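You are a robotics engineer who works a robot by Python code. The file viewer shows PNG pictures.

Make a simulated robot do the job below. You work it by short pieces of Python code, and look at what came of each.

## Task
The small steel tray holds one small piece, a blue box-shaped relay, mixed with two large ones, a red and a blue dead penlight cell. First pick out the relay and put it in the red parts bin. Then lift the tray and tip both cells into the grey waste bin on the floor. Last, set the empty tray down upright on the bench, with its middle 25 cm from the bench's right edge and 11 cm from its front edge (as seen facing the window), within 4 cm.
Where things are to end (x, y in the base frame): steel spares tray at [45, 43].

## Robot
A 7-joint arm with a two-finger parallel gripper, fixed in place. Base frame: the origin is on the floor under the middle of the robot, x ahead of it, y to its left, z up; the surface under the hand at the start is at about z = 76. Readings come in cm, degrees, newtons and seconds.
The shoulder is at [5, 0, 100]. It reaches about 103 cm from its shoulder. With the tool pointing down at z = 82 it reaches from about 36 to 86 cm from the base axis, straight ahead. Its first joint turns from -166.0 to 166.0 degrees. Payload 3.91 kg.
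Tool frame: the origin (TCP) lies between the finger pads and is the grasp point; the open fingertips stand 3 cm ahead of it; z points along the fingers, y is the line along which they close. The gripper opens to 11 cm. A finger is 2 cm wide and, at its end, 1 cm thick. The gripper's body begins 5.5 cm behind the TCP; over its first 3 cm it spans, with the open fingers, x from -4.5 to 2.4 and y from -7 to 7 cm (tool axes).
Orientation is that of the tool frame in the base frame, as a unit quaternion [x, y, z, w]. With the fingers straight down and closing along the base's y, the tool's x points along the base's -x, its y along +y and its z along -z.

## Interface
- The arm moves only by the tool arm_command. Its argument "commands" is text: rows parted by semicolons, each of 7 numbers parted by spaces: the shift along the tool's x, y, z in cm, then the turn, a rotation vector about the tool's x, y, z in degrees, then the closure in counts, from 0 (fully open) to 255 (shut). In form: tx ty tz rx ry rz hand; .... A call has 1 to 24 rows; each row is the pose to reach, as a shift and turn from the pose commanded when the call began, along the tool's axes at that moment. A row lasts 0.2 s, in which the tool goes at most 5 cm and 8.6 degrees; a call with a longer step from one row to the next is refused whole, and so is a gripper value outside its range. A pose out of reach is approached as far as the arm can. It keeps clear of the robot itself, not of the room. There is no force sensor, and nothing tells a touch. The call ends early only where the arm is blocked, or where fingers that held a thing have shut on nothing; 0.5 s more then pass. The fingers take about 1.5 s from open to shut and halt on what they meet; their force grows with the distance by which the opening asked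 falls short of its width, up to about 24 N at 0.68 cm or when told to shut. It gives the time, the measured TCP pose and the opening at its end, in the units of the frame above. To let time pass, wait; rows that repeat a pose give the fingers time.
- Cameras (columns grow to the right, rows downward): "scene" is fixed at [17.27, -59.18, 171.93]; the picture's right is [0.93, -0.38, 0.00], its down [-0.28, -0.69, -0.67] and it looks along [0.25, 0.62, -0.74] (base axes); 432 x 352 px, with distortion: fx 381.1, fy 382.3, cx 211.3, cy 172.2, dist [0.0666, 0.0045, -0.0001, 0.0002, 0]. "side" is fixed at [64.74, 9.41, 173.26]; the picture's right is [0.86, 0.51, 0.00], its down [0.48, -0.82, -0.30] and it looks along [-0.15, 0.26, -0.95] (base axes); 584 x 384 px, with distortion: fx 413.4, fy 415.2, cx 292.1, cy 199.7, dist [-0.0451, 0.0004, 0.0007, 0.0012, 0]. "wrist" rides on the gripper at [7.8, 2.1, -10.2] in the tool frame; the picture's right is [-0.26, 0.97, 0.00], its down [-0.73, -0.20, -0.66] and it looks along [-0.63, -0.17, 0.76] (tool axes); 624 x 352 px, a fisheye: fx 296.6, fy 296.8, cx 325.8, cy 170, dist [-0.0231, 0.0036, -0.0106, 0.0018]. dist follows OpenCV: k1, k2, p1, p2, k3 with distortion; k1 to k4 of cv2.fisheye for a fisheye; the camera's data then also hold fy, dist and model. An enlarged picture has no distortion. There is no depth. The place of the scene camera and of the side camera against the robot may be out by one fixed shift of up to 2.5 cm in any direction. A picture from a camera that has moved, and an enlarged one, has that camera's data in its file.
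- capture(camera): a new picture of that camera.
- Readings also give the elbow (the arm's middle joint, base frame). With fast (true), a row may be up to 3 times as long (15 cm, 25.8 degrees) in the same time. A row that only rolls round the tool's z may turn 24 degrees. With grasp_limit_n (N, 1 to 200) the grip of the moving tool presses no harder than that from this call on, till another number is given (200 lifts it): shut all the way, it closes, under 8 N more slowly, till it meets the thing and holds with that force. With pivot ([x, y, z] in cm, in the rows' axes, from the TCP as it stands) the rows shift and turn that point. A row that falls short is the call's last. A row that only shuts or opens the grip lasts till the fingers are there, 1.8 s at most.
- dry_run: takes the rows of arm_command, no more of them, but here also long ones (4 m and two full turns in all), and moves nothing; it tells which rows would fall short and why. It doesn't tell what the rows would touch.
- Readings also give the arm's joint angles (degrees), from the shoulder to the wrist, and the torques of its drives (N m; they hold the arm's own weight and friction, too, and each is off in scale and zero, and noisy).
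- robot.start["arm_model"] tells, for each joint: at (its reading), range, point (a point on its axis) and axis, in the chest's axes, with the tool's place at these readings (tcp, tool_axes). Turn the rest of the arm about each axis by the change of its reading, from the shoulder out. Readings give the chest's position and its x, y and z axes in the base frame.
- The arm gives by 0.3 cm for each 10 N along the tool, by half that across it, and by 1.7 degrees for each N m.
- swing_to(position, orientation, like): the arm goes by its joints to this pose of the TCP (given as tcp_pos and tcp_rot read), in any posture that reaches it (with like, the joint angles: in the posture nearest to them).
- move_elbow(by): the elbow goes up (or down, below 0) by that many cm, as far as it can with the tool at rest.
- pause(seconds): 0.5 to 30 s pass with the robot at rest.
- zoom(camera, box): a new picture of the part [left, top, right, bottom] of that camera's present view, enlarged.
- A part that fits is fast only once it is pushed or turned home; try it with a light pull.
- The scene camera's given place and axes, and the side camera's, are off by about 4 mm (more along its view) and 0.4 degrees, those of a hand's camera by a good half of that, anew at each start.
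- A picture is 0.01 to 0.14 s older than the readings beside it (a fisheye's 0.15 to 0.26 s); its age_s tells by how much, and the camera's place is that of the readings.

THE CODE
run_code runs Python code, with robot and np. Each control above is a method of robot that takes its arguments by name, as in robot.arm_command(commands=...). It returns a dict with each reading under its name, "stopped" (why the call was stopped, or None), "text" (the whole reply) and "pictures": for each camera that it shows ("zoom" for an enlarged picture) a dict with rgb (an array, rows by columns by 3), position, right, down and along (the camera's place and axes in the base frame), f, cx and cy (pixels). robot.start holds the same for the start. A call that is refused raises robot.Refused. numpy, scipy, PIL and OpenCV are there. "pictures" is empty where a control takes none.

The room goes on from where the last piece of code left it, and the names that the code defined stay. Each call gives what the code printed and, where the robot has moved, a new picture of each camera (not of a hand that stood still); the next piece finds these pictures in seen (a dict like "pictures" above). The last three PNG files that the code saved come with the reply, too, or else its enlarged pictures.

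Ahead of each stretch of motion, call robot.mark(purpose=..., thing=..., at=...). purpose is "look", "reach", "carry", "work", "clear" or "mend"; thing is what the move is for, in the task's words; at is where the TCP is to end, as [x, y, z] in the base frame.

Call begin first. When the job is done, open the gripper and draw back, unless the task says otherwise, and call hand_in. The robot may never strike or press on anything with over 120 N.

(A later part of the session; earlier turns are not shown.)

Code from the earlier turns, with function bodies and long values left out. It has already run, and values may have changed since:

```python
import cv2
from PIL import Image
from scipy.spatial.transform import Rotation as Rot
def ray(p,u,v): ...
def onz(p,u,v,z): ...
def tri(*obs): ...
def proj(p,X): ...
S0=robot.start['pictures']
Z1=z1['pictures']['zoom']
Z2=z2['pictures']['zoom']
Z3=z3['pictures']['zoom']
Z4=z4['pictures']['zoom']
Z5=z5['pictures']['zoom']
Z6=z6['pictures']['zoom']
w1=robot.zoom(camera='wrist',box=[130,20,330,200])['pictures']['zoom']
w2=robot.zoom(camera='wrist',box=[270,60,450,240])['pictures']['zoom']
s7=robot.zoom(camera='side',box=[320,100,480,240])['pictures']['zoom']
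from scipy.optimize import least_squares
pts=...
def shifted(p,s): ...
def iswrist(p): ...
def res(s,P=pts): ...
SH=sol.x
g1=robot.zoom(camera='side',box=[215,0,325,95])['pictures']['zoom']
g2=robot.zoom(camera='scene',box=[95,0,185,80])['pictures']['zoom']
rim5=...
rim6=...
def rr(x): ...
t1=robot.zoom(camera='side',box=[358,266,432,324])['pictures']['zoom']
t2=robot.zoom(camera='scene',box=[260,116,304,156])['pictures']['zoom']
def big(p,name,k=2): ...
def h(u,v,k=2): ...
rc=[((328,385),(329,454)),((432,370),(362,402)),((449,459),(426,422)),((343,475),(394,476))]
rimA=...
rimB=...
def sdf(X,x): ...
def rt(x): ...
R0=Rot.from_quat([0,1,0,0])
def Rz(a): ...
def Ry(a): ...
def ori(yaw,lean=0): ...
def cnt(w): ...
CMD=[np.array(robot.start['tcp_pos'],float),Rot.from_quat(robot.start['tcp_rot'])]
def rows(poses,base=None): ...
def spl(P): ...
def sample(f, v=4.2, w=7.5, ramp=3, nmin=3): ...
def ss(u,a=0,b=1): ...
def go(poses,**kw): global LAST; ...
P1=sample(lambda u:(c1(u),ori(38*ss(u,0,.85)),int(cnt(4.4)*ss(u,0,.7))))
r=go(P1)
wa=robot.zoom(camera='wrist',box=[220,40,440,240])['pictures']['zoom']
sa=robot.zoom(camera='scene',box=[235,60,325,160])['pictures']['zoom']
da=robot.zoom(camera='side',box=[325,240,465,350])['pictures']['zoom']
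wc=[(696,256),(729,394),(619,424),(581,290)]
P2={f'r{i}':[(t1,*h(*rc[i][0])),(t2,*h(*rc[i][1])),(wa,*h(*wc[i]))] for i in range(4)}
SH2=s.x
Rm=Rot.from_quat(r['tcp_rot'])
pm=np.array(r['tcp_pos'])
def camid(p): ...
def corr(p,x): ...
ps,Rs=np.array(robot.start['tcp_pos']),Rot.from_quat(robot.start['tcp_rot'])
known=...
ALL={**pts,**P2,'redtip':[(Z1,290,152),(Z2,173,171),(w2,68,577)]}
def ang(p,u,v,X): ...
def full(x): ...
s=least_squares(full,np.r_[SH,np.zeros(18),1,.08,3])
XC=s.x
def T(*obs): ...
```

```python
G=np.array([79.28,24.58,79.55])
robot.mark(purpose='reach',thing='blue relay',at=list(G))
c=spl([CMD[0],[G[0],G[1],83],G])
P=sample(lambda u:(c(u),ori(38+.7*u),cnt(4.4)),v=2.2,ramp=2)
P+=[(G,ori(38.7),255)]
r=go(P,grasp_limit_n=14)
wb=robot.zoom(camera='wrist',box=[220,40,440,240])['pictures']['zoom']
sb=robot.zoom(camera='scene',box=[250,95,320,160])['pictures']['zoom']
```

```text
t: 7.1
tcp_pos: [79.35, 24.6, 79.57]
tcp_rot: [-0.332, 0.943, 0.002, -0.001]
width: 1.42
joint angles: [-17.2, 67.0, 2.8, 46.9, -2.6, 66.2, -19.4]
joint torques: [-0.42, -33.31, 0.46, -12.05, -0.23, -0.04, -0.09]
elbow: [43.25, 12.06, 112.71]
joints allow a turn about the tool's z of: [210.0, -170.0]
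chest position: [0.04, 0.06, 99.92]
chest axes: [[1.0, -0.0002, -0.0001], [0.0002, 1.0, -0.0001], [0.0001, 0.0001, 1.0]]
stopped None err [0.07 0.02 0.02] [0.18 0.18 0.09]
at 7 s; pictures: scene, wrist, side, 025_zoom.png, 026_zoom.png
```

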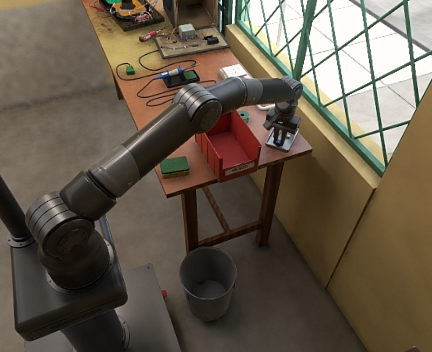

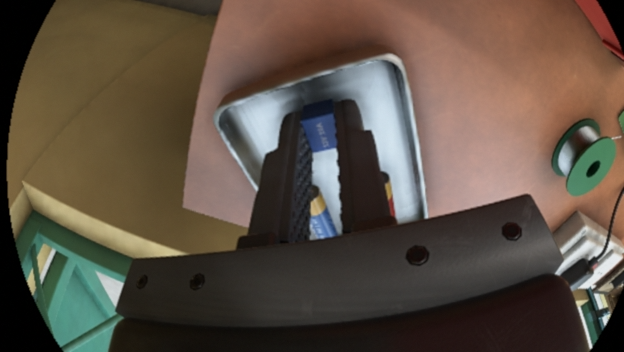

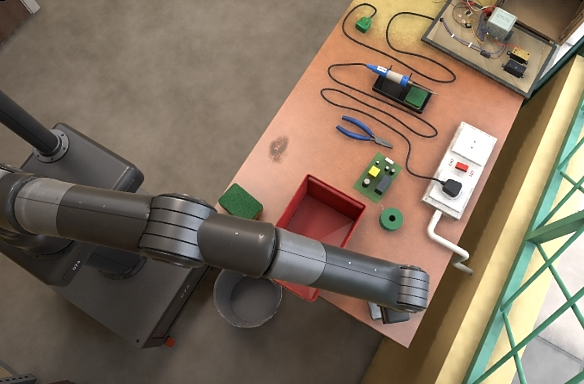

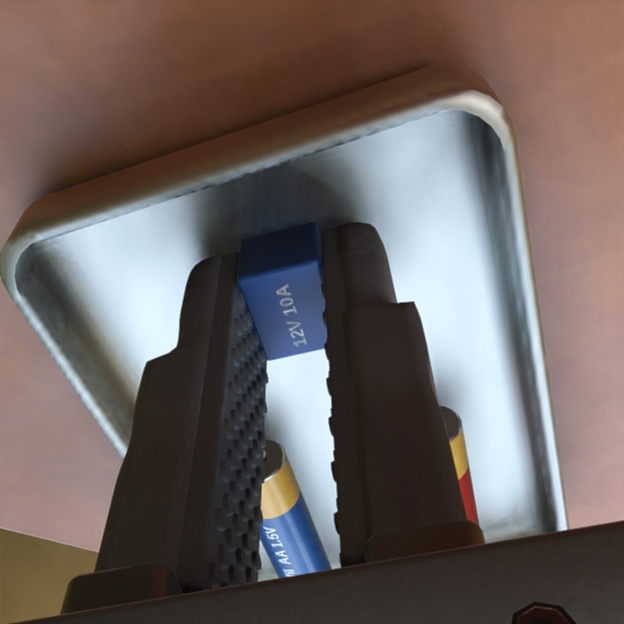

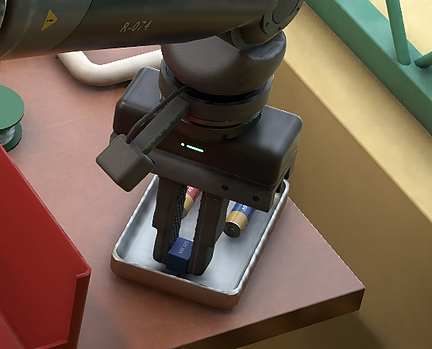

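```python
def onaxis(p,u,v,ax,val):
    o,d=ray(corr(p,XC),u,v);return o+d*(val-o[ax])/d[ax]
print('floor',onaxis(Z4,276,112,1,38.1),onaxis(Z4,276,112,0,65.8),onaxis(Z3,268,78,1,38.1),onaxis(s7,36,259,1,38.1),onaxis(Z4,320,175,0,65.7))
print('binFR',T((Z6,476,273),(Z4,378,163)))
print('bin bottom BL',onaxis(w1,516,376,2,75.8))
B=np.array([57.4,27,79.95])
c=spl([CMD[0],[79.3,24.6,90],[75,25,97],[62,26.5,97],[57.4,27,93],B])
P=sample(lambda u:(c(u),ori(38.7-28.7*ss(u,.15,.75)),255),v=3.8)
print(len(P),np.array([p[0] for p in P]));print(robot.dry_run(commands=rows(P))['text'])
```

```text
floor [65.48 38.1  76.49] [65.8  38.76 75.83] [52.09 38.1  75.2 ] [52.27 38.1  76.11] [65.7  26.4  76.56]
binFR (array([66.09, 15.34, 88.23]), [0.01, 0.01])
bin bottom BL [52.17 38.19 75.8 ]
16 [[79.28 24.58 80.27]
 [79.23 24.59 82.17]
 [79.02 24.62 85.26]
 [78.41 24.68 88.78]
 [77.13 24.81 92.11]
 [74.76 25.06 94.73]
 [71.57 25.41 96.18]
 [68.21 25.78 96.67]
 [64.68 26.19 96.4 ]
 [61.32 26.57 95.3 ]
 [59.03 26.82 92.64]
 [58.03 26.93 89.21]
 [57.59 26.98 85.67]
 [57.43 27.   82.57]
 [57.4  27.   80.67]
 [57.4  27.   79.95]]
every row is in reach
at 7 s; pictures: scene, wrist, side
```

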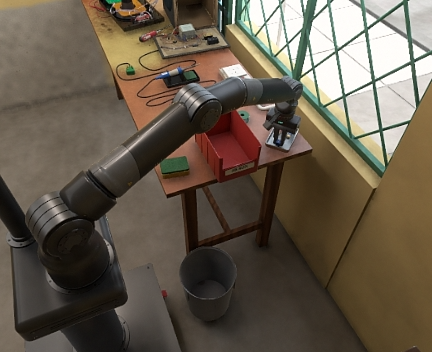

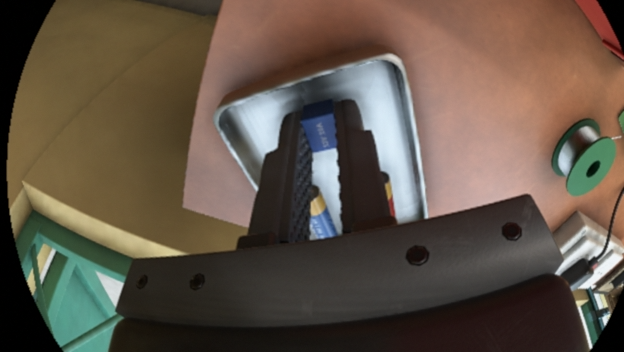

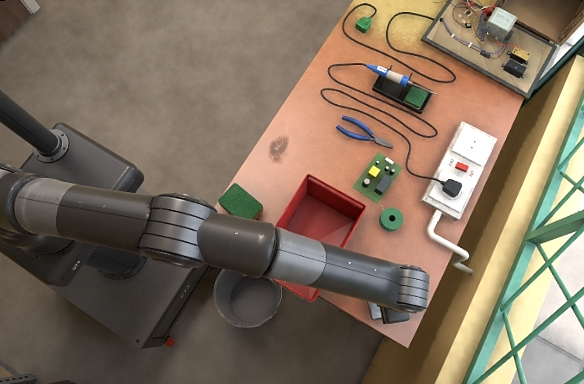

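```python
robot.mark(purpose='carry',thing='blue relay into the red parts bin',at=list(B))
r=go(P)
wc_=robot.zoom(camera='wrist',box=[220,40,440,240])['pictures']['zoom']
sc=robot.zoom(camera='scene',box=[175,85,285,195])['pictures']['zoom']
t3=robot.zoom(camera='side',box=[358,266,432,324])['pictures']['zoom']
```

```text
t: 10.9
tcp_pos: [57.5, 26.84, 80.07]
tcp_rot: [-0.087, 0.996, 0.001, -0.002]
width: 1.44
joint angles: [-28.9, 41.3, -2.5, 99.4, 2.9, 39.6, 14.8]
joint torques: [-0.06, -26.77, 0.35, -9.87, -0.25, -0.09, -0.05]
elbow: [32.06, 14.73, 129.11]
joints allow a turn about the tool's z of: [200.0, -230.0]
chest position: [0.04, 0.06, 99.92]
chest axes: [[1.0, -0.0002, -0.0001], [0.0002, 1.0, -0.0001], [0.0001, 0.0001, 1.0]]
stopped None err [ 0.1  -0.16  0.12] [ 0.09  0.24 -0.02]
at 11 s; pictures: scene, wrist, side, 031_zoom.png, 032_zoom.png, 033_zoom.png
```

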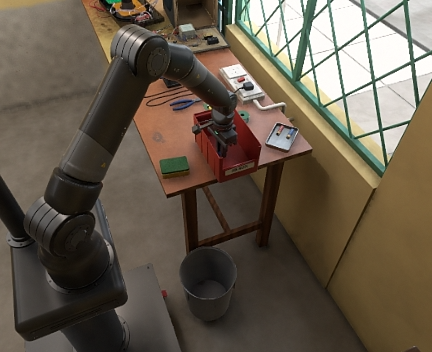

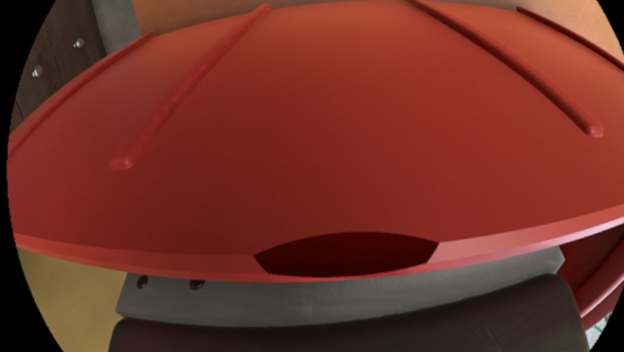

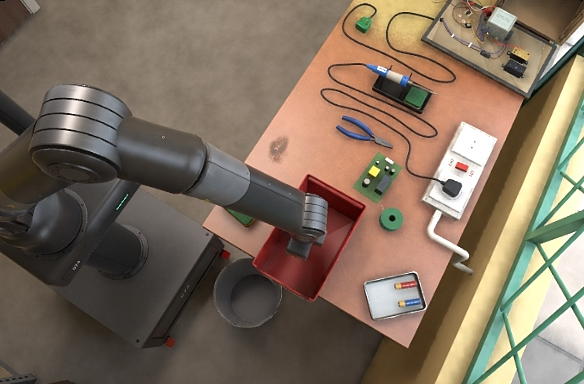

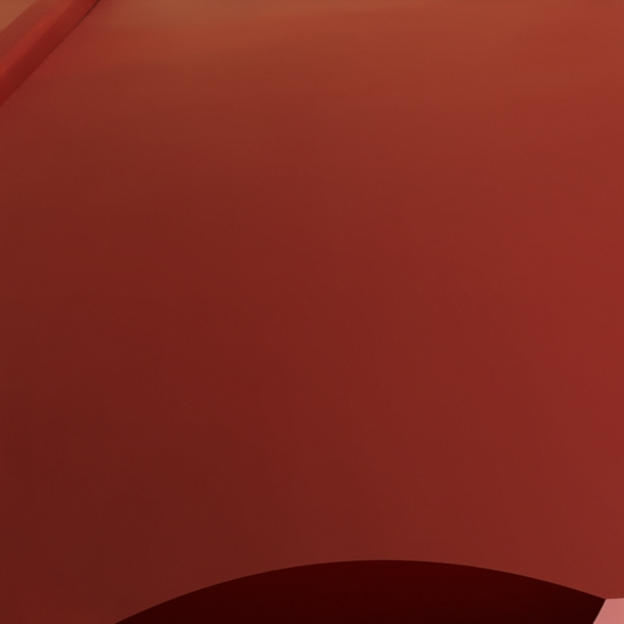

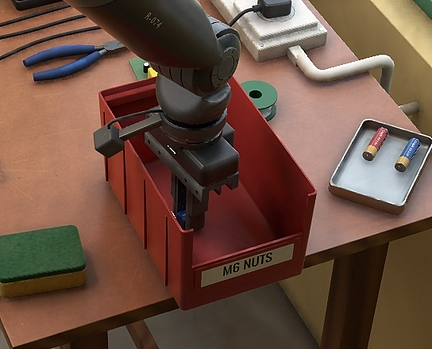

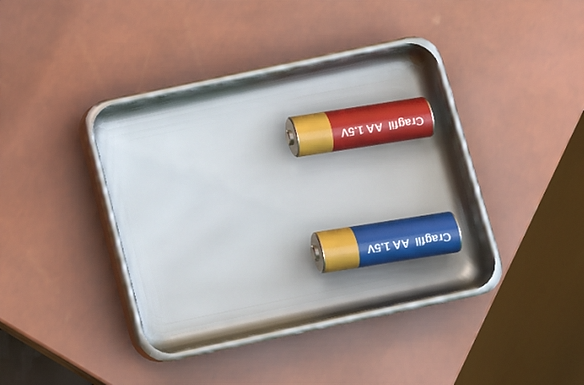

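```python
rimW=[(330,200),(480,141),(640,78),(800,18),(962,90),(1005,340),(1035,510),(265,345),(340,495),(450,705),(530,855),(680,915),(780,890),(860,870)]
def rt(x): return [sdf(onz(corr(p,XC),*h(u,v),x[2]),x) for p,L in((t1,rimA),(t2,rimB),(wa,rimW)) for u,v in L]
s=least_squares(rt,[82,26,78,42,13,9]);TR=s.x;print('tray',TR,np.abs(s.fun).max())
def rr(x):
    return [np.hypot(*(onz(corr(p,XC),u,v,x[2])[:2]-x[:2]))-x[3] for p,L in((Z5,rim5),(Z6,rim6)) for u,v in L]
s=least_squares(rr,[40,10,30,12]);WB=s.x;print('waste',s.x,np.abs(s.fun).max())
print('leg',onaxis(S0['scene'],262,248,2,0),onaxis(S0['scene'],184,200,0,38),onaxis(S0['scene'],188,252,0,38))
print('base corner',T((S0['side'],213,233),(S0['scene'],152,263)), 'chest corner',T((S0['side'],141,172),(S0['scene'],98,198)),T((S0['side'],75,285),(S0['scene'],127,297)))
AM=robot.start['arm_model'];CH=np.array(robot.start['chest position'])
def fk(q):
    R=np.eye(3);t=np.zeros(3);P=[];A=[]
    for i in range(7):
        p=np.array(AM['point'][i]);a=np.array(AM['axis'][i])
        P.append(R@p+t+CH);A.append(R@a)
        Ri=Rot.from_rotvec(a*np.radians(q[i]-AM['at'][i])).as_matrix()
        t=t+R@(p-Ri@p);R=R@Ri
    return R@np.array(AM['tcp'])+t+CH,Rot.from_matrix(R@np.array(AM['tool_axes']).T),np.array(P),np.array(A)
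print(fk(r['joint angles'])[0])
def track(q,poses,sub=6):
    q=np.array(q,float);out=[]
    for p,R,_ in poses:
        for k in range(sub+3):
            x,Rc,Pp,A=fk(q);e=np.r_[(np.array(p)-x)/30,(R*Rc.inv()).as_rotvec()]/max(sub-k,1)
            J=np.r_[np.cross(A,x-Pp).T/30,A.T]
            q+=np.degrees(J.T@np.linalg.solve(J@J.T+1e-4*np.eye(6),e))
        out.append(q.copy())
    return np.array(out)
```

```text
tray [81.98 26.68 77.68 42.19 12.71  8.79] 0.11935414969726221
waste [45.57 11.03 27.24 11.88] 0.22675024592444082
leg [81.63 25.83  0.  ] [38.   11.38 78.82] [38.   11.98 46.33]
base corner (array([24.72, 21.82, 30.89]), [0.29, 0.29]) chest corner (array([13.79, 21.51, 79.32]), [0.55, 0.55]) (array([14.05, -9.92, 72.99]), [0.35, 0.35])
[57.56 26.94 79.98]
at 11 s; pictures: none, as the robot has not moved
```

```python
PHI=25;YAW=42.2
av=np.array([np.cos(np.radians(YAW)),np.sin(np.radians(YAW)),0])
TC=np.array([TR[0],TR[1],75.8])           # tray origin: middle of its underside
OFF=np.array([-1.6,0,3.55])               # TCP in the tray's frame
def trayR(yaw,th=0,psi=0): return Rz(yaw)*Rot.from_rotvec(th*np.array([-np.sin(np.radians(psi)),np.cos(np.radians(psi)),0]),degrees=True)
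def toolR(Rt): return Rt*Ry(-PHI)*R0
GT=TC+trayR(YAW).apply(OFF);RG=toolR(trayR(YAW));print(GT,'camera',GT+RG.apply([7.8,2.1,-10.2]),'camera back',GT+RG.apply([9.2,2.5,-11.9]))
qg=track(r['joint angles'],[(CMD[0]*(1-u)+GT*u,ori(10+32.2*u,PHI*u),0) for u in np.linspace(0,1,10)])[-1];print(qg,fk(qg)[2][3:6])
for psi,th,yawF in[(-70,112,12),(-50,118,0),(-30,122,-25),(0,122,-65)]:
    c=spl([GT,GT+[0,0,8],[76,5,88],[50,2,80],[45,3,60],[45,4,48]])
    A=sample(lambda u:(c(u),RG,255))
    Bp=sample(lambda u:(np.array([45,4,48])*(1-u)+np.array([45,8,39])*u,toolR(trayR(YAW+(yawF-YAW)*u,th*u,psi)),255))
    Q=track(qg,A+Bp)
    print('psi',psi,len(A),len(Bp),'tool z',Bp[-1][1].apply([0,0,1]),'wrist',fk(Q[-1])[2][5],'elbow',fk(Q[-1])[2][3]);print(Q[::-4][::-1].round(0))
```

```text
[80.79 25.6  79.35] camera [70.95 19.51 85.3 ] camera back [69.21 18.48 86.25]
[ -7.26  59.09  15.73  68.88  -2.94  30.85 -27.12] [[ 42.58   5.92 118.25]
 [ 54.44  10.31 113.84]
 [ 74.37  19.78  97.93]]
psi -70 21 19 tool z [-0.14  0.97  0.21] wrist [ 47.81 -11.87  34.79] elbow [ 29.43 -17.17  70.13]
[[  0.  49.  19.  78.  -2.  33. -32.]
 [ 20.  39.  27. 103.   2.  22. -45.]
 [ 32.  38.  32. 128.   1.   2. -52.]
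 [ 29.  58.  24. 133.  -3. -22. -57.]
 [ 27.  79.  19. 122.  -7. -31. -60.]
 [ 30.  81.  22. 117.  -7. -17. -57.]
 [ 38.  90.  28. 102.  -3.  15. -52.]
 [ 42. 102.  31.  84.   4.  44. -48.]
 [ 43. 118.  34.  63.  12.  72. -42.]
 [ 40. 131.  39.  45.  18.  91. -36.]]
psi -50 21 20 tool z [-0.35  0.92  0.19] wrist [ 52.14 -10.84  35.2 ] elbow [ 33.11 -11.36  70.59]
[[ -7.  58.  16.  69.  -3.  31. -27.]
 [  5.  46.  20.  84.  -1.  31. -35.]
 [ 24.  37.  29. 110.   2.  18. -47.]
 [ 32.  41.  31. 132.   0.  -4. -53.]
 [ 28.  64.  22. 131.  -5. -26. -58.]
 [ 26.  80.  19. 121.  -8. -31. -60.]
 [ 24.  80.  19. 114.   1. -10. -54.]
 [ 23.  85.  18.  98.   9.  23. -45.]
 [ 25.  97.  19.  78.  15.  55. -37.]
 [ 27. 115.  22.  55.  22.  84. -27.]
 [ 26. 129.  28.  33.  28. 103. -18.]]
psi -30 21 22 tool z [-0.38  0.91  0.17] wrist [ 52.77 -10.65  35.52] elbow [34.48 -9.54 71.29]
[[ -4.  53.  17.  73.  -2.  34. -29.]
 [ 15.  41.  24.  96.   1.  26. -42.]
 [ 30.  36.  32. 123.   2.   8. -51.]
 [ 30.  52.  26. 134.  -2. -17. -56.]
 [ 27.  76.  20. 124.  -7. -30. -60.]
 [ 24.  79.  19. 120.  -3. -27. -58.]
 [ 11.  78.  11. 109.  17.   2. -48.]
 [  7.  84.   6.  92.  23.  35. -34.]
 [ 12.  97.   6.  73.  27.  64. -23.]
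 [ 18. 113.  11.  52.  34.  90. -13.]
 [ 20. 128.  17.  33.  40. 106.  -3.]]
psi 0 21 25 tool z [-0.42  0.9   0.12] wrist [ 53.59 -10.44  36.5 ] elbow [36.57 -6.51 72.69]
[[ -7.  56.  16.  70.  -3.  33. -27.]
 [ 10.  43.  22.  90.  -0.  29. -38.]
 [ 28.  36.  31. 117.   2.  13. -49.]
 [ 31.  46.  29. 134.  -1. -11. -54.]
 [ 27.  71.  21. 128.  -6. -29. -59.]
 [ 25.  80.  19. 121.  -6. -31. -60.]
 [  5.  76.  10. 115.  25. -17. -53.]
 [-19.  80. -12. 101.  43.  22. -34.]
 [-18.  89. -18.  84.  42.  55. -14.]
 [ -7. 100. -14.  66.  45.  80.  -1.]
 [  5. 114.  -8.  48.  52.  99.   9.]
 [ 12. 125.  -1.  35.  58. 109.  17.]]
at 11 s; pictures: none, as the robot has not moved
```

```python
print(track(robot.start['joint angles'],P1)[-1], 'real [-16.6, 62.7, 2.6, 46.0, -2.3, 71.4, -19.2]')
print(track([-17.2, 67.0, 2.8, 46.9, -2.6, 66.2, -19.4],P)[-1],r['joint angles'])
for psi,th,yawF in[(-70,114,0),(-50,120,-20),(-30,124,-48),(0,125,-88)]:
  for zf in (41,44):
    L=[([57.4,27,96],ori(10),100),(GT+[-2,-2,14],RG,0),(GT,RG,0),(GT+[0,0,8],RG,0),([74,5,86],RG,0),([48,3,75],RG,0),([45,4,52],RG,0)]
    L+=[(np.array([45,4,52])*(1-u)+np.array([44,8,zf])*u,toolR(trayR(YAW+(yawF-YAW)*u,th*u,psi)),0) for u in np.linspace(0,1,9)[1:]]
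    print(psi,zf,L[-1][1].apply([0,0,1]),robot.dry_run(commands=rows(L))['text'])
```

```text
[-17.02  62.68   1.69  46.23  -1.59  71.11 -19.69] real [-16.6, 62.7, 2.6, 46.0, -2.3, 71.4, -19.2]
[-28.7   41.12  -1.97  99.8    2.05  39.11  15.62] [-28.9, 41.3, -2.5, 99.4, 2.9, 39.6, 14.8]
-70 41 [0.07 0.97 0.24] every row is in reach
-70 44 [0.07 0.97 0.24] every row is in reach
-50 41 [-0.01  0.98  0.22] every row is in reach
-50 44 [-0.01  0.98  0.22] every row is in reach
-30 41 [0.01 0.98 0.2 ] every row is in reach
-30 44 [0.01 0.98 0.2 ] every row is in reach
0 41 [-0.03  0.98  0.17] every row is in reach
0 44 [-0.03  0.98  0.17] every row is in reach
at 11 s; pictures: scene, wrist, side
```

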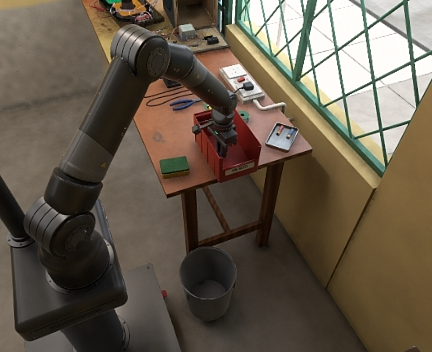

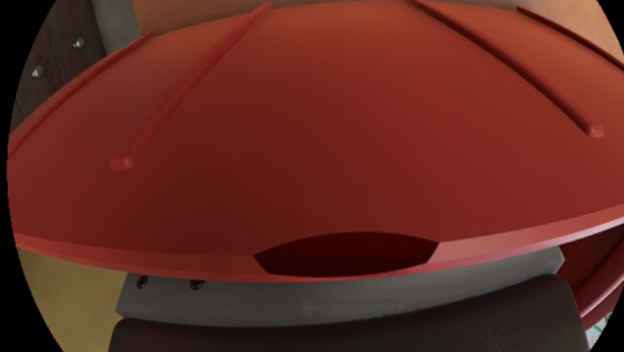

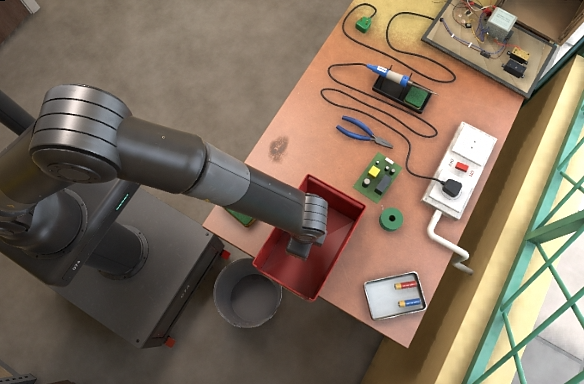

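```python
def intool(p,pos,R):
    q=corr(p,XC);q['position']=R.inv().apply(q['position']-pos)
    for k in('right','down','along'): q[k]=R.inv().apply(q[k])
    return q
obs=[(intool(sa,pm,Rm),*h(378,353)),(intool(sb,np.array([79.35,24.6,79.57]),ori(38.8)),124,164),(intool(sc,np.array(r['tcp_pos']),ori(10)),108.5,141),(intool(g2,ps,Rs),14,64)]
CAMC,e=tri(*obs);print(CAMC,e)
PHI=21;OFF=np.array([-0.9,0,3.55])
GT=TC+trayR(YAW).apply(OFF);RG=toolR(trayR(YAW));print(GT,'camera centre',GT+RG.apply(CAMC))
B2=B+[0,0,-.25]
PRE=GT+[0,0,5.5]
c=spl([B2,[57.4,27,92],[61,27,97],[77,26.3,97],[GT[0],GT[1],93],PRE])
P=[(B2,ori(10),255),(B2,ori(10),cnt(3.6))]
Pn=sample(lambda u:(c(u),ori(10+(YAW-10)*ss(u,.2,.85),PHI*ss(u,.3,.95)),int(cnt(3.6)*(1-ss(u,.08,.6)))),v=4.0)
print(len(Pn));print(np.array([[*p,*(p+R.apply(CAMC)),g] for p,R,g in Pn]))
print(robot.dry_run(commands=rows(P+Pn+[(GT,RG,0)]))['text'])
```

```text
[  8.86   2.09 -11.43] [0.13, 0.06, 0.21, 0.2]
[81.31 26.07 79.35] camera centre [70.74 19.31 86.85]
15
[[ 57.4   27.    80.46  48.31  27.52  91.89 172.  ]
 [ 57.43  27.    82.49  48.35  27.52  93.92 172.  ]
 [ 57.6   27.    85.77  48.51  27.52  97.21 172.  ]
 [ 58.09  26.99  89.54  49.    27.52 100.97 169.  ]
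 [ 59.34  26.97  93.1   50.25  27.5  104.54 148.  ]
 [ 62.17  26.9   95.52  53.07  27.   106.95  98.  ]
 [ 65.84  26.77  96.47  56.42  25.82 107.61  47.  ]
 [ 69.38  26.63  96.72  59.57  24.38 107.32  14.  ]
 [ 72.66  26.49  96.52  62.56  22.87 106.46   0.  ]
 [ 75.81  26.34  95.89  65.57  21.32 105.02   0.  ]
 [ 78.92  26.19  94.19  68.58  19.86 102.35   0.  ]
 [ 80.69  26.11  90.88  70.16  19.38  98.47   0.  ]
 [ 81.21  26.08  87.63  70.64  19.32  95.13   0.  ]
 [ 81.3   26.07  85.61  70.73  19.32  93.11   0.  ]
 [ 81.31  26.07  84.85  70.74  19.31  92.35   0.  ]]
every row is in reach
at 11 s; pictures: scene, wrist, side
```

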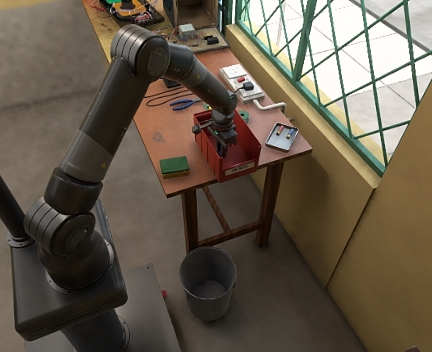

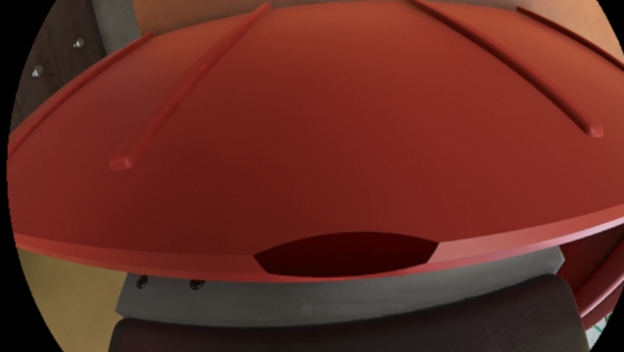

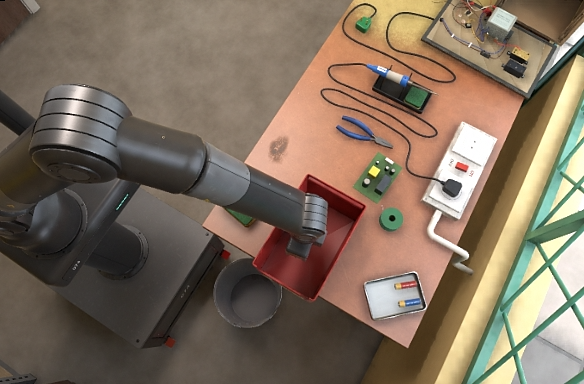

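```python
robot.mark(purpose='clear',thing='blue relay in the red parts bin',at=list(B2))
r=go(P)
assert r['width']>2.5
robot.mark(purpose='reach',thing='steel tray',at=list(GT))
r=go(Pn)
wd=robot.zoom(camera='wrist',box=[170,0,500,260])['pictures']['zoom']
sd=robot.zoom(camera='scene',box=[190,85,315,185])['pictures']['zoom']
def rimpts(c,Rt,L=12.75,W=8.8,z=1.9):
    o=[]
    for sx,sy,a0 in((1,1,0),(-1,1,90),(-1,-1,180),(1,-1,270)):
        for a in np.radians(a0+np.linspace(0,90,5)): o.append([sx*(L/2-1)+np.cos(a),sy*(W/2-1)+np.sin(a),z])
    return c+Rt.apply(o)
def over(p,X,name,k=2):
    im=np.array(Image.fromarray(p['rgb']).resize((p['rgb'].shape[1]*k,p['rgb'].shape[0]*k),Image.LANCZOS))
    cv2.polylines(im,[((proj(corr(p,XC),X)+.5)*k).astype(np.int32)],True,(0,255,0),1);Image.fromarray(im).save(name)
over(wd,rimpts(TC,trayR(YAW)),'a.png');over(sd,rimpts(TC,trayR(YAW)),'b.png')
```

```text
t: 11.7
tcp_pos: [57.49, 26.91, 79.81]
tcp_rot: [-0.087, 0.996, -0.002, 0.001]
width: 3.6
joint angles: [-29.4, 41.4, -2.8, 99.6, 2.7, 39.0, 15.1]
joint torques: [0.07, -25.99, 0.18, -9.04, -0.19, -0.07, 0.06]
elbow: [31.87, 14.78, 128.93]
joints allow a turn about the tool's z of: [200.0, -230.0]
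chest position: [0.04, 0.06, 99.92]
chest axes: [[1.0, -0.0002, -0.0001], [0.0002, 1.0, -0.0001], [0.0001, 0.0001, 1.0]]
stopped None err [ 0.09 -0.09  0.11] [-0.22 -0.13 -0.02]
t: 15.2
tcp_pos: [81.48, 25.96, 84.89]
tcp_rot: [-0.353, 0.918, 0.066, 0.169]
width: 10.98
joint angles: [-11.9, 56.6, 9.1, 62.6, 2.4, 42.3, -28.0]
joint torques: [-0.04, -31.56, 1.68, -12.82, -0.18, -0.59, -0.03]
elbow: [41.3, 8.05, 119.83]
joints allow a turn about the tool's z of: [230.0, -170.0]
chest position: [0.04, 0.06, 99.92]
chest axes: [[1.0, -0.0002, -0.0001], [0.0002, 1.0, -0.0001], [0.0001, 0.0001, 1.0]]
stopped None err [ 0.17 -0.11  0.04] [ 0.01  0.14 -0.11]
at 15 s; pictures: scene, wrist, side, a.png, b.png
```

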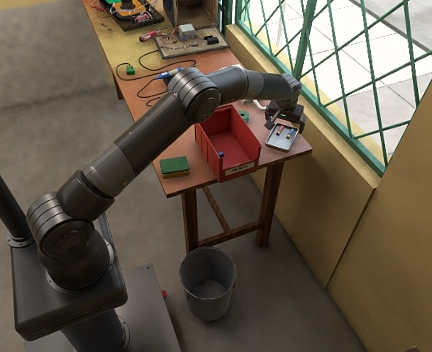

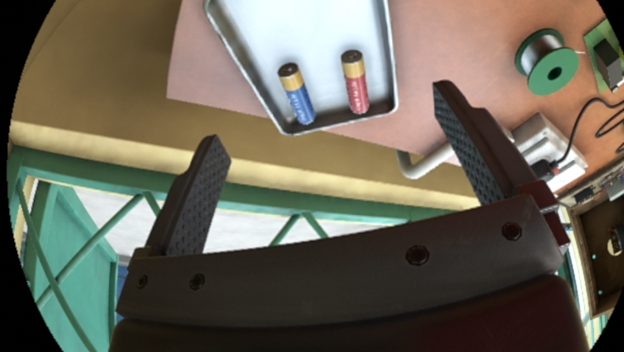

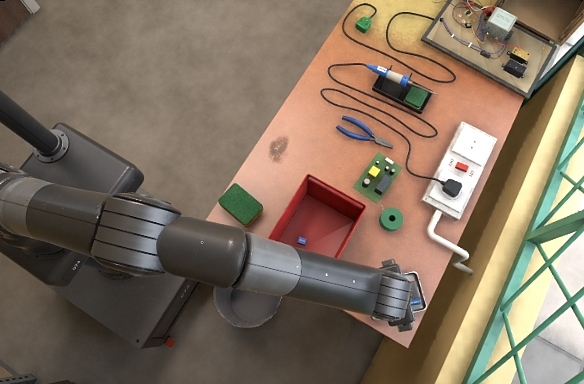

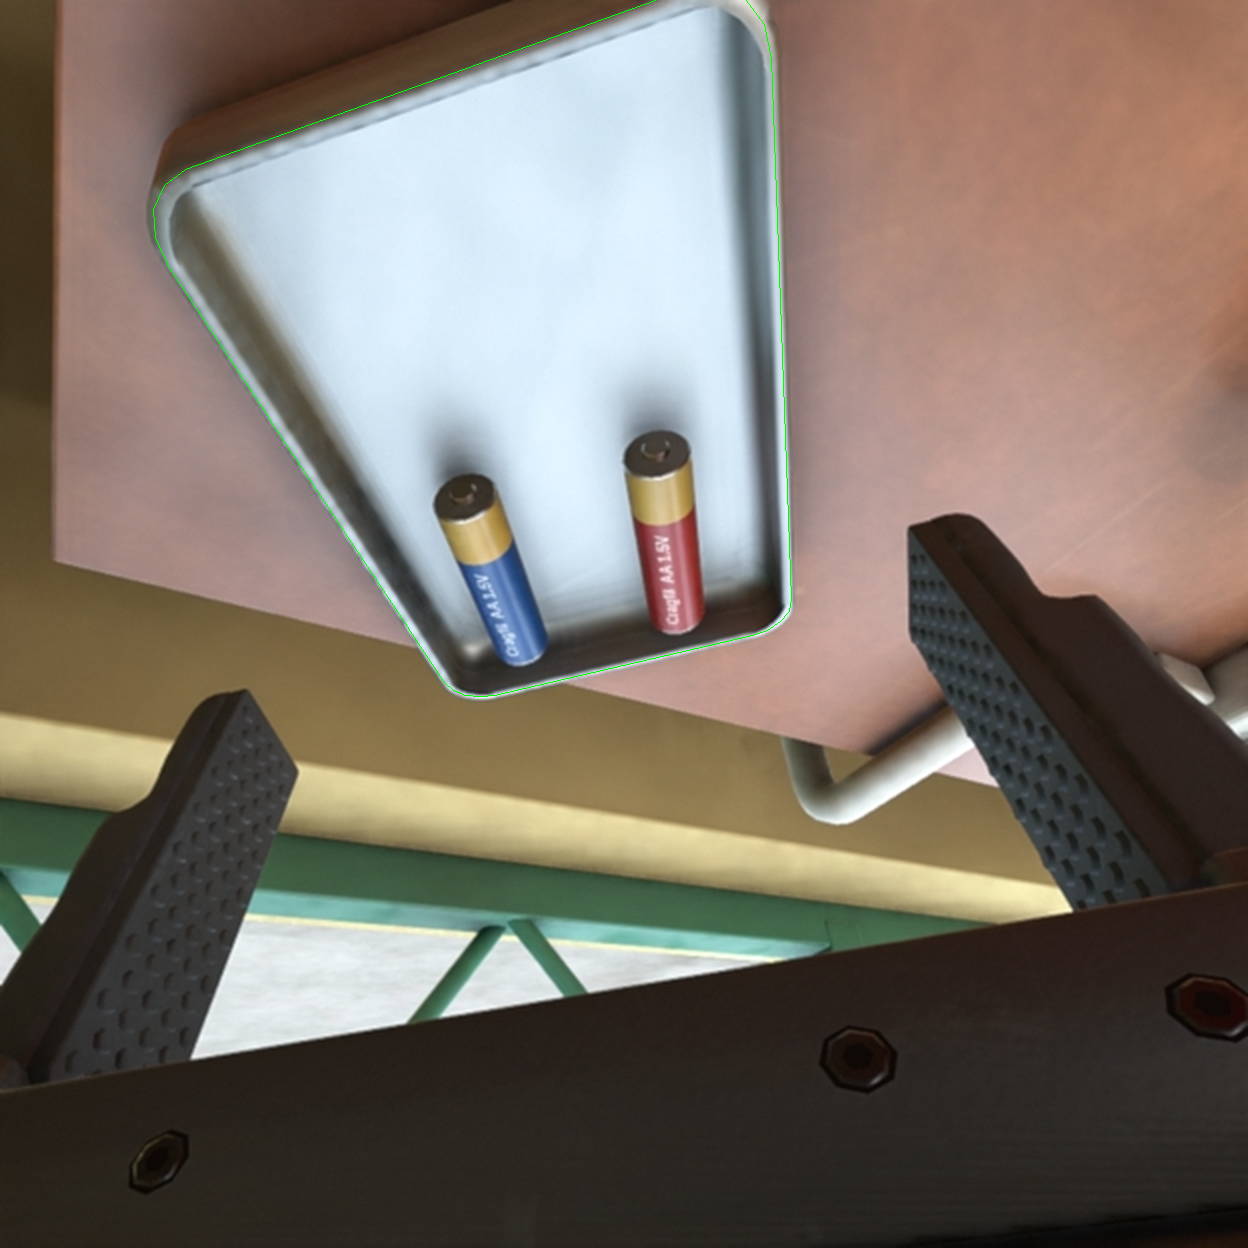

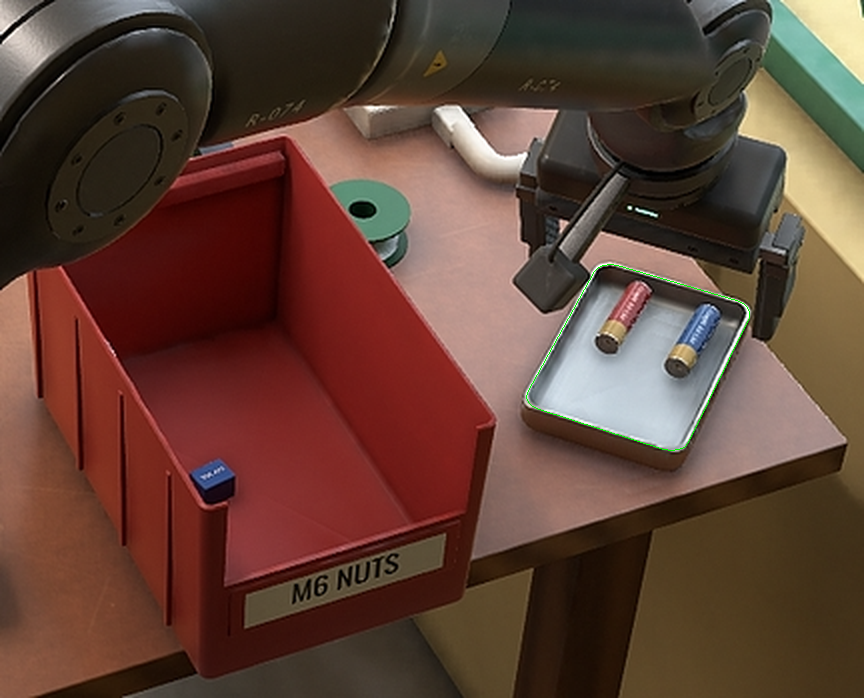

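```python
G=GT+[-.08,.08,-.05]
robot.mark(purpose='reach',thing='steel tray',at=list(G))
c=spl([CMD[0],G])
P=sample(lambda u:(c(u),RG,0),v=2.0,ramp=2)+[(G,RG,255)]
r=go(P,grasp_limit_n=200)
we=robot.zoom(camera='wrist',box=[170,0,500,260])['pictures']['zoom']
se=robot.zoom(camera='scene',box=[240,90,320,165])['pictures']['zoom']
over(we,rimpts(TC,trayR(YAW)),'a.png');over(se,rimpts(TC,trayR(YAW)),'b.png')
```

```text
t: 17.9
tcp_pos: [81.14, 26.09, 79.15]
tcp_rot: [-0.352, 0.918, 0.065, 0.17]
width: 8.93
joint angles: [-11.9, 60.6, 9.2, 63.6, 2.2, 37.2, -28.5]
joint torques: [0.84, -33.46, 2.29, -11.05, -0.08, -0.76, -0.06]
elbow: [42.94, 8.41, 117.07]
joints allow a turn about the tool's z of: [230.0, -170.0]
chest position: [0.04, 0.06, 99.92]
chest axes: [[1.0, -0.0002, -0.0001], [0.0002, 1.0, -0.0001], [0.0001, 0.0001, 1.0]]
stopped None err [-0.09 -0.06 -0.15] [-0.03  0.01 -0.25]
at 18 s; pictures: scene, wrist, side, a.png, b.png
```

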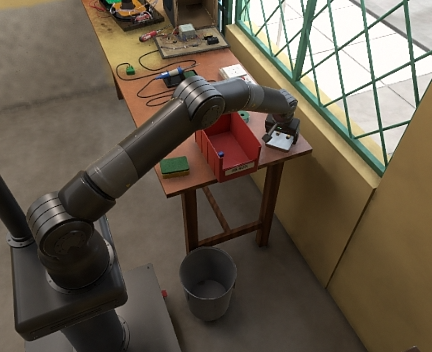

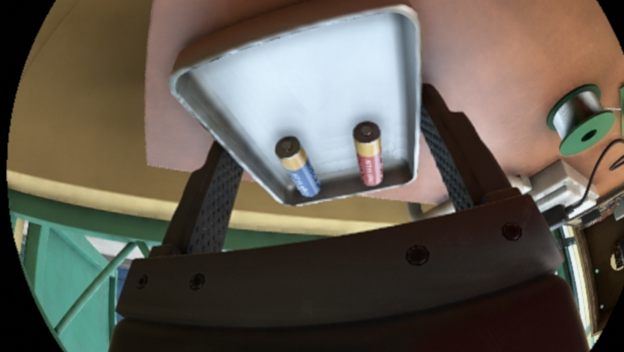

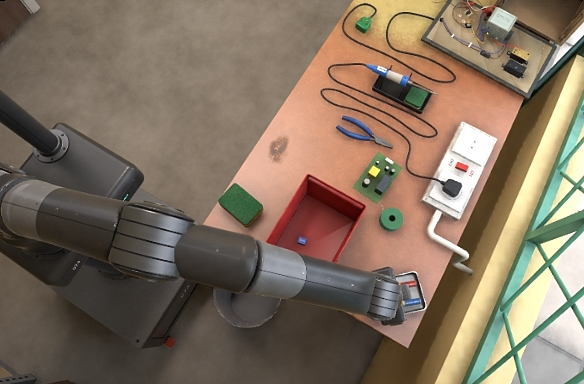

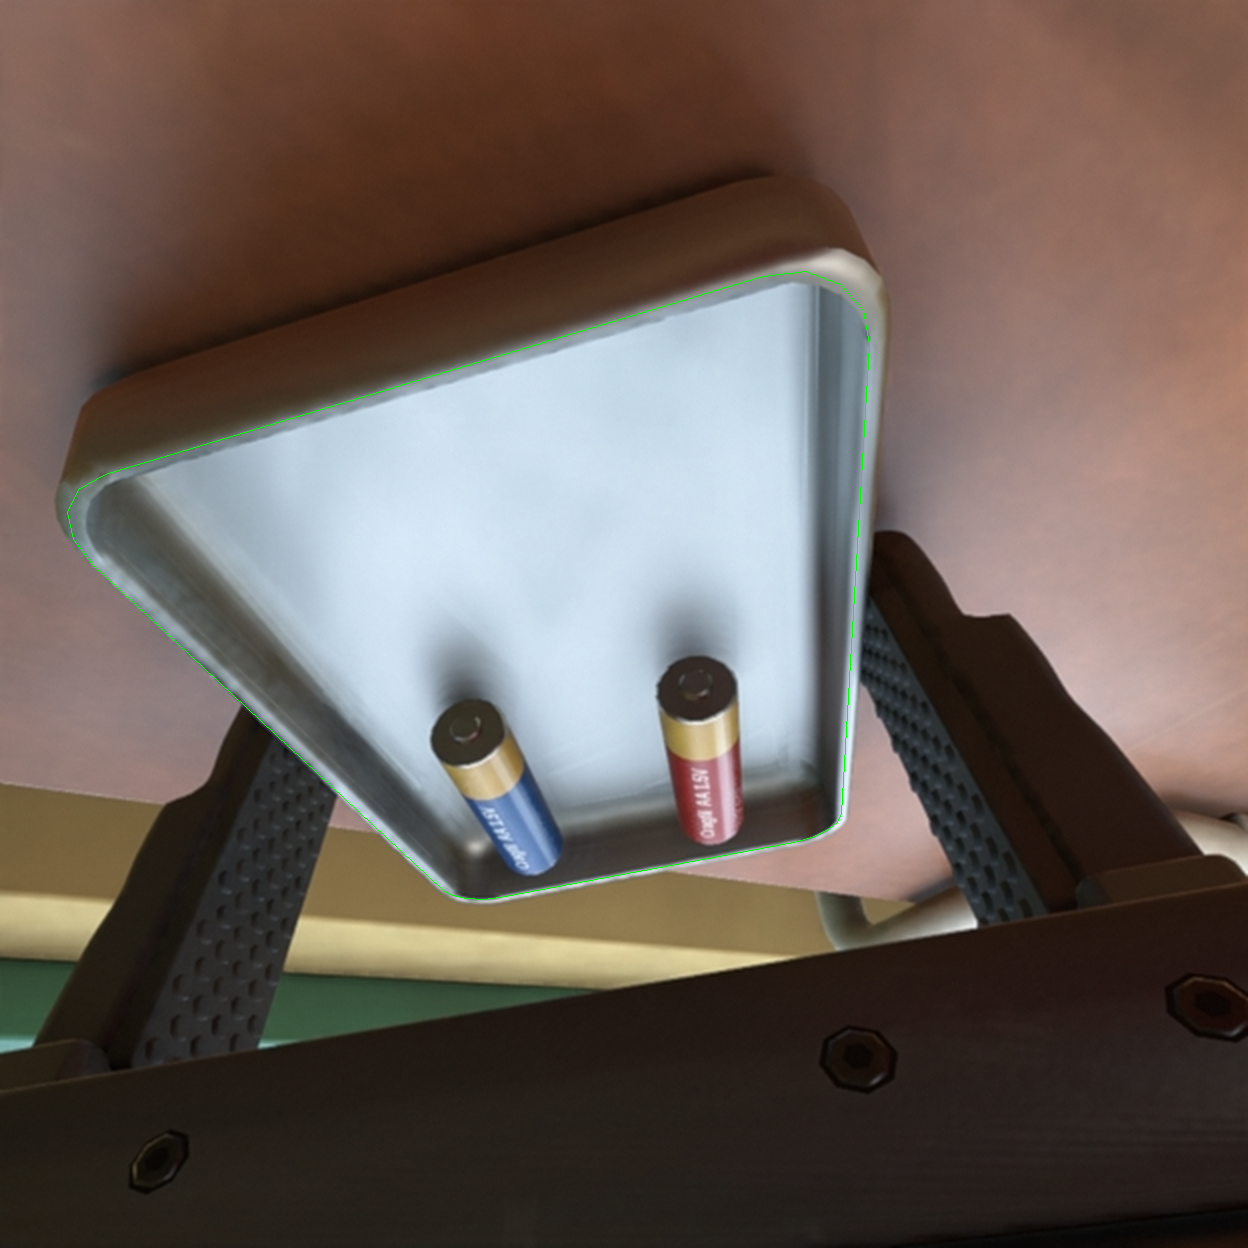

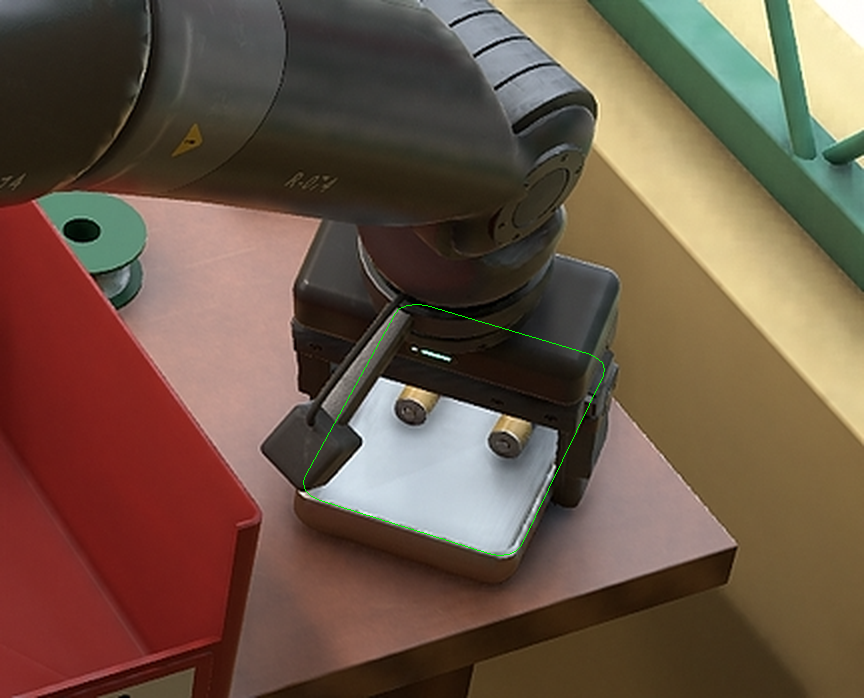

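```python
gp,gR=np.array(r['tcp_pos']),Rot.from_quat(r['tcp_rot'])
OFF=trayR(YAW).inv().apply(gp-TC);print(OFF)
RIM_T=gR.inv().apply(rimpts(TC,trayR(YAW))-gp)
TRAY_T=gR.inv().apply(np.r_[rimpts(TC,trayR(YAW),13,9,2),rimpts(TC,trayR(YAW),13,9,0)]-gp)
TRAY_T=np.concatenate([TRAY_T*(1-u)+np.roll(TRAY_T,1,0)*u for u in (0,.25,.5,.75)])
BODY=np.array([[x,y,z] for x in(-2.4,0,2.4) for y in(-7,-3.5,0,3.5,7) for z in(-5.5,-8,-10.5)]+[[-4.7,y,z] for y in(-2,2) for z in(-7,-12)]+[[x,y,z] for x in(-1,1) for y in(-7,7) for z in(3,0,-3)])
BOX={'bench':([34,18,72],[90,200,75.8]),'under':([36,23,0],[88,200,72]),'red':([51.4,15.2,75.8],[66.6,38.7,88.4]),'base':([-40,-25,0],[27,25,32]),'chest':([-30,-22,0],[15,22,80]),'waste':([33.5,-1,0],[57.6,23,27.4]),'sponge':([35,19,75],[44.5,27.5,79])}
def bd(X,b): return np.linalg.norm(np.maximum(np.maximum(np.array(b[0])-X,X-np.array(b[1])),0),axis=-1)
def clear(poses,Q):
    out={}
    for i,((p,R,_),q) in enumerate(zip(poses,Q)):
        J=fk(q)[2];seg=lambda a,b:np.array([a*(1-u)+b*u for u in np.linspace(0,1,10)])
        parts={'tray':(p+R.apply(TRAY_T),0),'body':(p+R.apply(BODY),0),'cam':(p+R.apply(CAMC)[None],2),'wrist':(seg(J[5],p+R.apply([0,0,-13])),4.2),'fore':(np.r_[seg(J[4],J[5]),seg(J[3],J[4])],5.8),'upper':(seg(J[1],J[3]),7)}
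        for k,b in BOX.items():
            for n,(X,rad) in parts.items():
                d=bd(X,b).min()-rad
                if d<out.get(k,(99,))[0]: out[k]=(round(float(d),1),n,i)
    return out
PSI=-58;TH=118;Y1=4;Y2=-10
LIP=np.array([3.7,-4.5,2.0])
H=np.array([42.5,7.5,49])
cc=spl([CMD[0],CMD[0]+[0,0,6],[80.5,17,86],[72,3,84],[48,2,70],[43,6,56],H])
CARRY=sample(lambda u:(cc(u),toolR(trayR(YAW+(Y1-YAW)*ss(u,.3,.95))),255),v=4.4,ramp=4)
L0=H+trayR(Y1).apply(LIP-OFF);L1=np.array([45.6,12.6,37.5])
def pour(u):
    Rt=trayR(Y1+(Y2-Y1)*u,TH*u,PSI);L=L0+(L1-L0)*np.array([ss(u,-.1,.75)-ss(0,-.1,.75)*(1-ss(u,0,.75))]*3)
    return L-Rt.apply(LIP-OFF),toolR(Rt),255
ths=np.cumsum([2,4.5,7]+[7.8]*8+[6.5,5,4.5,4,4,4,4,4,3.6,2.5]);print(ths[-1])
POUR=[pour(t/TH) for t in ths]
Q=track(r['joint angles'],CARRY+POUR);n=len(CARRY);print(n,len(POUR))
for (p,R,_),q in zip(CARRY+POUR,Q): print(p.round(1),q.round(0))
print(clear(CARRY[3:],Q[3:n]));print(clear(POUR,Q[n:]));print(POUR[-1][1].apply([0,0,1]),fk(Q[-1])[2][5])
print(robot.dry_run(commands=rows(CARRY[1::2]+POUR[::2]))['text'])
```

```text
[-1.01  0.13  3.35]
117.99999999999999
21 21
[81.2 26.1 80. ] [-12.  60.   9.  64.   2.  38. -29.]
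[81.2 25.8 81.7] [-12.  58.   9.  64.   2.  39. -29.]
[81.  24.4 84. ] [-10.  56.  10.  66.   2.  40. -29.]
[80.4 20.8 85.4] [ -7.  53.  11.  70.   3.  40. -32.]
[79.1 16.6 85.5] [ -2.  50.  12.  75.   4.  38. -36.]
[77.3 12.6 85.1] [  2.  48.  13.  81.   4.  35. -39.]
[74.9  9.2 84.4] [  5.  45.  14.  88.   5.  31. -41.]
[71.7  6.4 83.1] [  8.  42.  14.  96.   6.  26. -41.]
[68.1  4.6 81.4] [ 10.  40.  13. 104.   8.  19. -40.]
[64.4  3.6 79.3] [ 10.  39.  13. 111.   9.  13. -38.]
[60.7  3.  77.1] [ 11.  38.  13. 118.  11.   6. -37.]
[57.2  2.8 74.6] [ 11.  39.  13. 124.  13.  -2. -35.]
[53.8  2.8 71.8] [ 11.  41.  14. 129.  14.  -9. -33.]
[50.7  3.2 68.8] [ 11.  45.  14. 132.  16. -18. -31.]
[48.   3.8 65.4] [ 11.  50.  15. 135.  17. -26. -29.]
[45.9  4.5 61.7] [ 10.  57.  16. 135.  17. -33. -27.]
[44.2  5.5 57.7] [  9.  64.  16. 134.  17. -39. -25.]
[43.2  6.3 54.1] [  8.  70.  16. 131.  17. -43. -24.]
[42.7  7.  51.3] [  7.  74.  16. 128.  17. -45. -24.]
[42.6  7.4 49.6] [  7.  77.  15. 127.  16. -45. -24.]
[42.5  7.5 49. ] [  6.  78.  15. 126.  16. -46. -24.]
[42.5  7.6 49.1] [  8.  77.  16. 126.  15. -44. -23.]
[42.6  7.9 49.2] [ 11.  77.  17. 125.  13. -39. -22.]
[42.7  8.4 49.2] [ 16.  77.  19. 124.   9. -32. -21.]
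[42.8  9.  49. ] [ 21.  79.  22. 122.   5. -24. -21.]
[42.9  9.7 48.6] [ 27.  82.  25. 119.   2. -16. -20.]
[43.1 10.4 48. ] [ 32.  85.  28. 115.  -0.  -8. -20.]
[43.2 10.9 47.3] [ 37.  90.  31. 111.  -2.   1. -21.]
[43.4 11.4 46.5] [ 41.  94.  33. 107.  -2.   9. -22.]
[43.7 11.7 45.8] [ 45.  99.  35. 102.  -2.  18. -23.]
[43.9 11.8 45.1] [ 47. 104.  37.  97.  -1.  27. -24.]
[44.2 11.7 44.5] [ 49. 108.  38.  91.   1.  36. -25.]
[44.5 11.4 44.2] [ 51. 111.  39.  86.   2.  43. -25.]
[44.7 11.  44. ] [ 51. 114.  39.  82.   3.  49. -25.]
[44.9 10.5 43.9] [ 52. 116.  40.  79.   4.  55. -25.]
[45.  10.1 43.7] [ 52. 118.  41.  76.   5.  60. -25.]
[45.2  9.7 43.6] [ 52. 120.  41.  72.   6.  64. -24.]
[45.3  9.4 43.4] [ 52. 122.  42.  69.   7.  69. -24.]
[45.5  9.  43.2] [ 51. 125.  43.  65.   8.  74. -23.]
[45.6  8.6 43. ] [ 51. 127.  44.  61.   9.  79. -22.]
[45.7  8.3 42.7] [ 50. 129.  44.  57.  10.  83. -22.]
[45.7  8.1 42.5] [ 49. 131.  45.  54.  11.  86. -21.]
{'bench': (5.3, 'tray', 3), 'under': (8.4, 'body', 17), 'red': (3.0, 'body', 3), 'base': (16.8, 'tray', 17), 'chest': (12.9, 'upper', 0), 'waste': (18.2, 'tray', 17), 'sponge': (7.5, 'fore', 14)}
{'bench': (6.2, 'fore', 0), 'under': (4.4, 'body', 7), 'red': (10.6, 'fore', 0), 'base': (13.6, 'body', 20), 'chest': (-2.9, 'upper', 20), 'waste': (5.6, 'body', 20), 'sponge': (8.0, 'fore', 0)}
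[-0.06  0.96  0.27] [ 46.98 -11.58  36.99]
every row is in reach
at 18 s; pictures: scene, wrist, side
```

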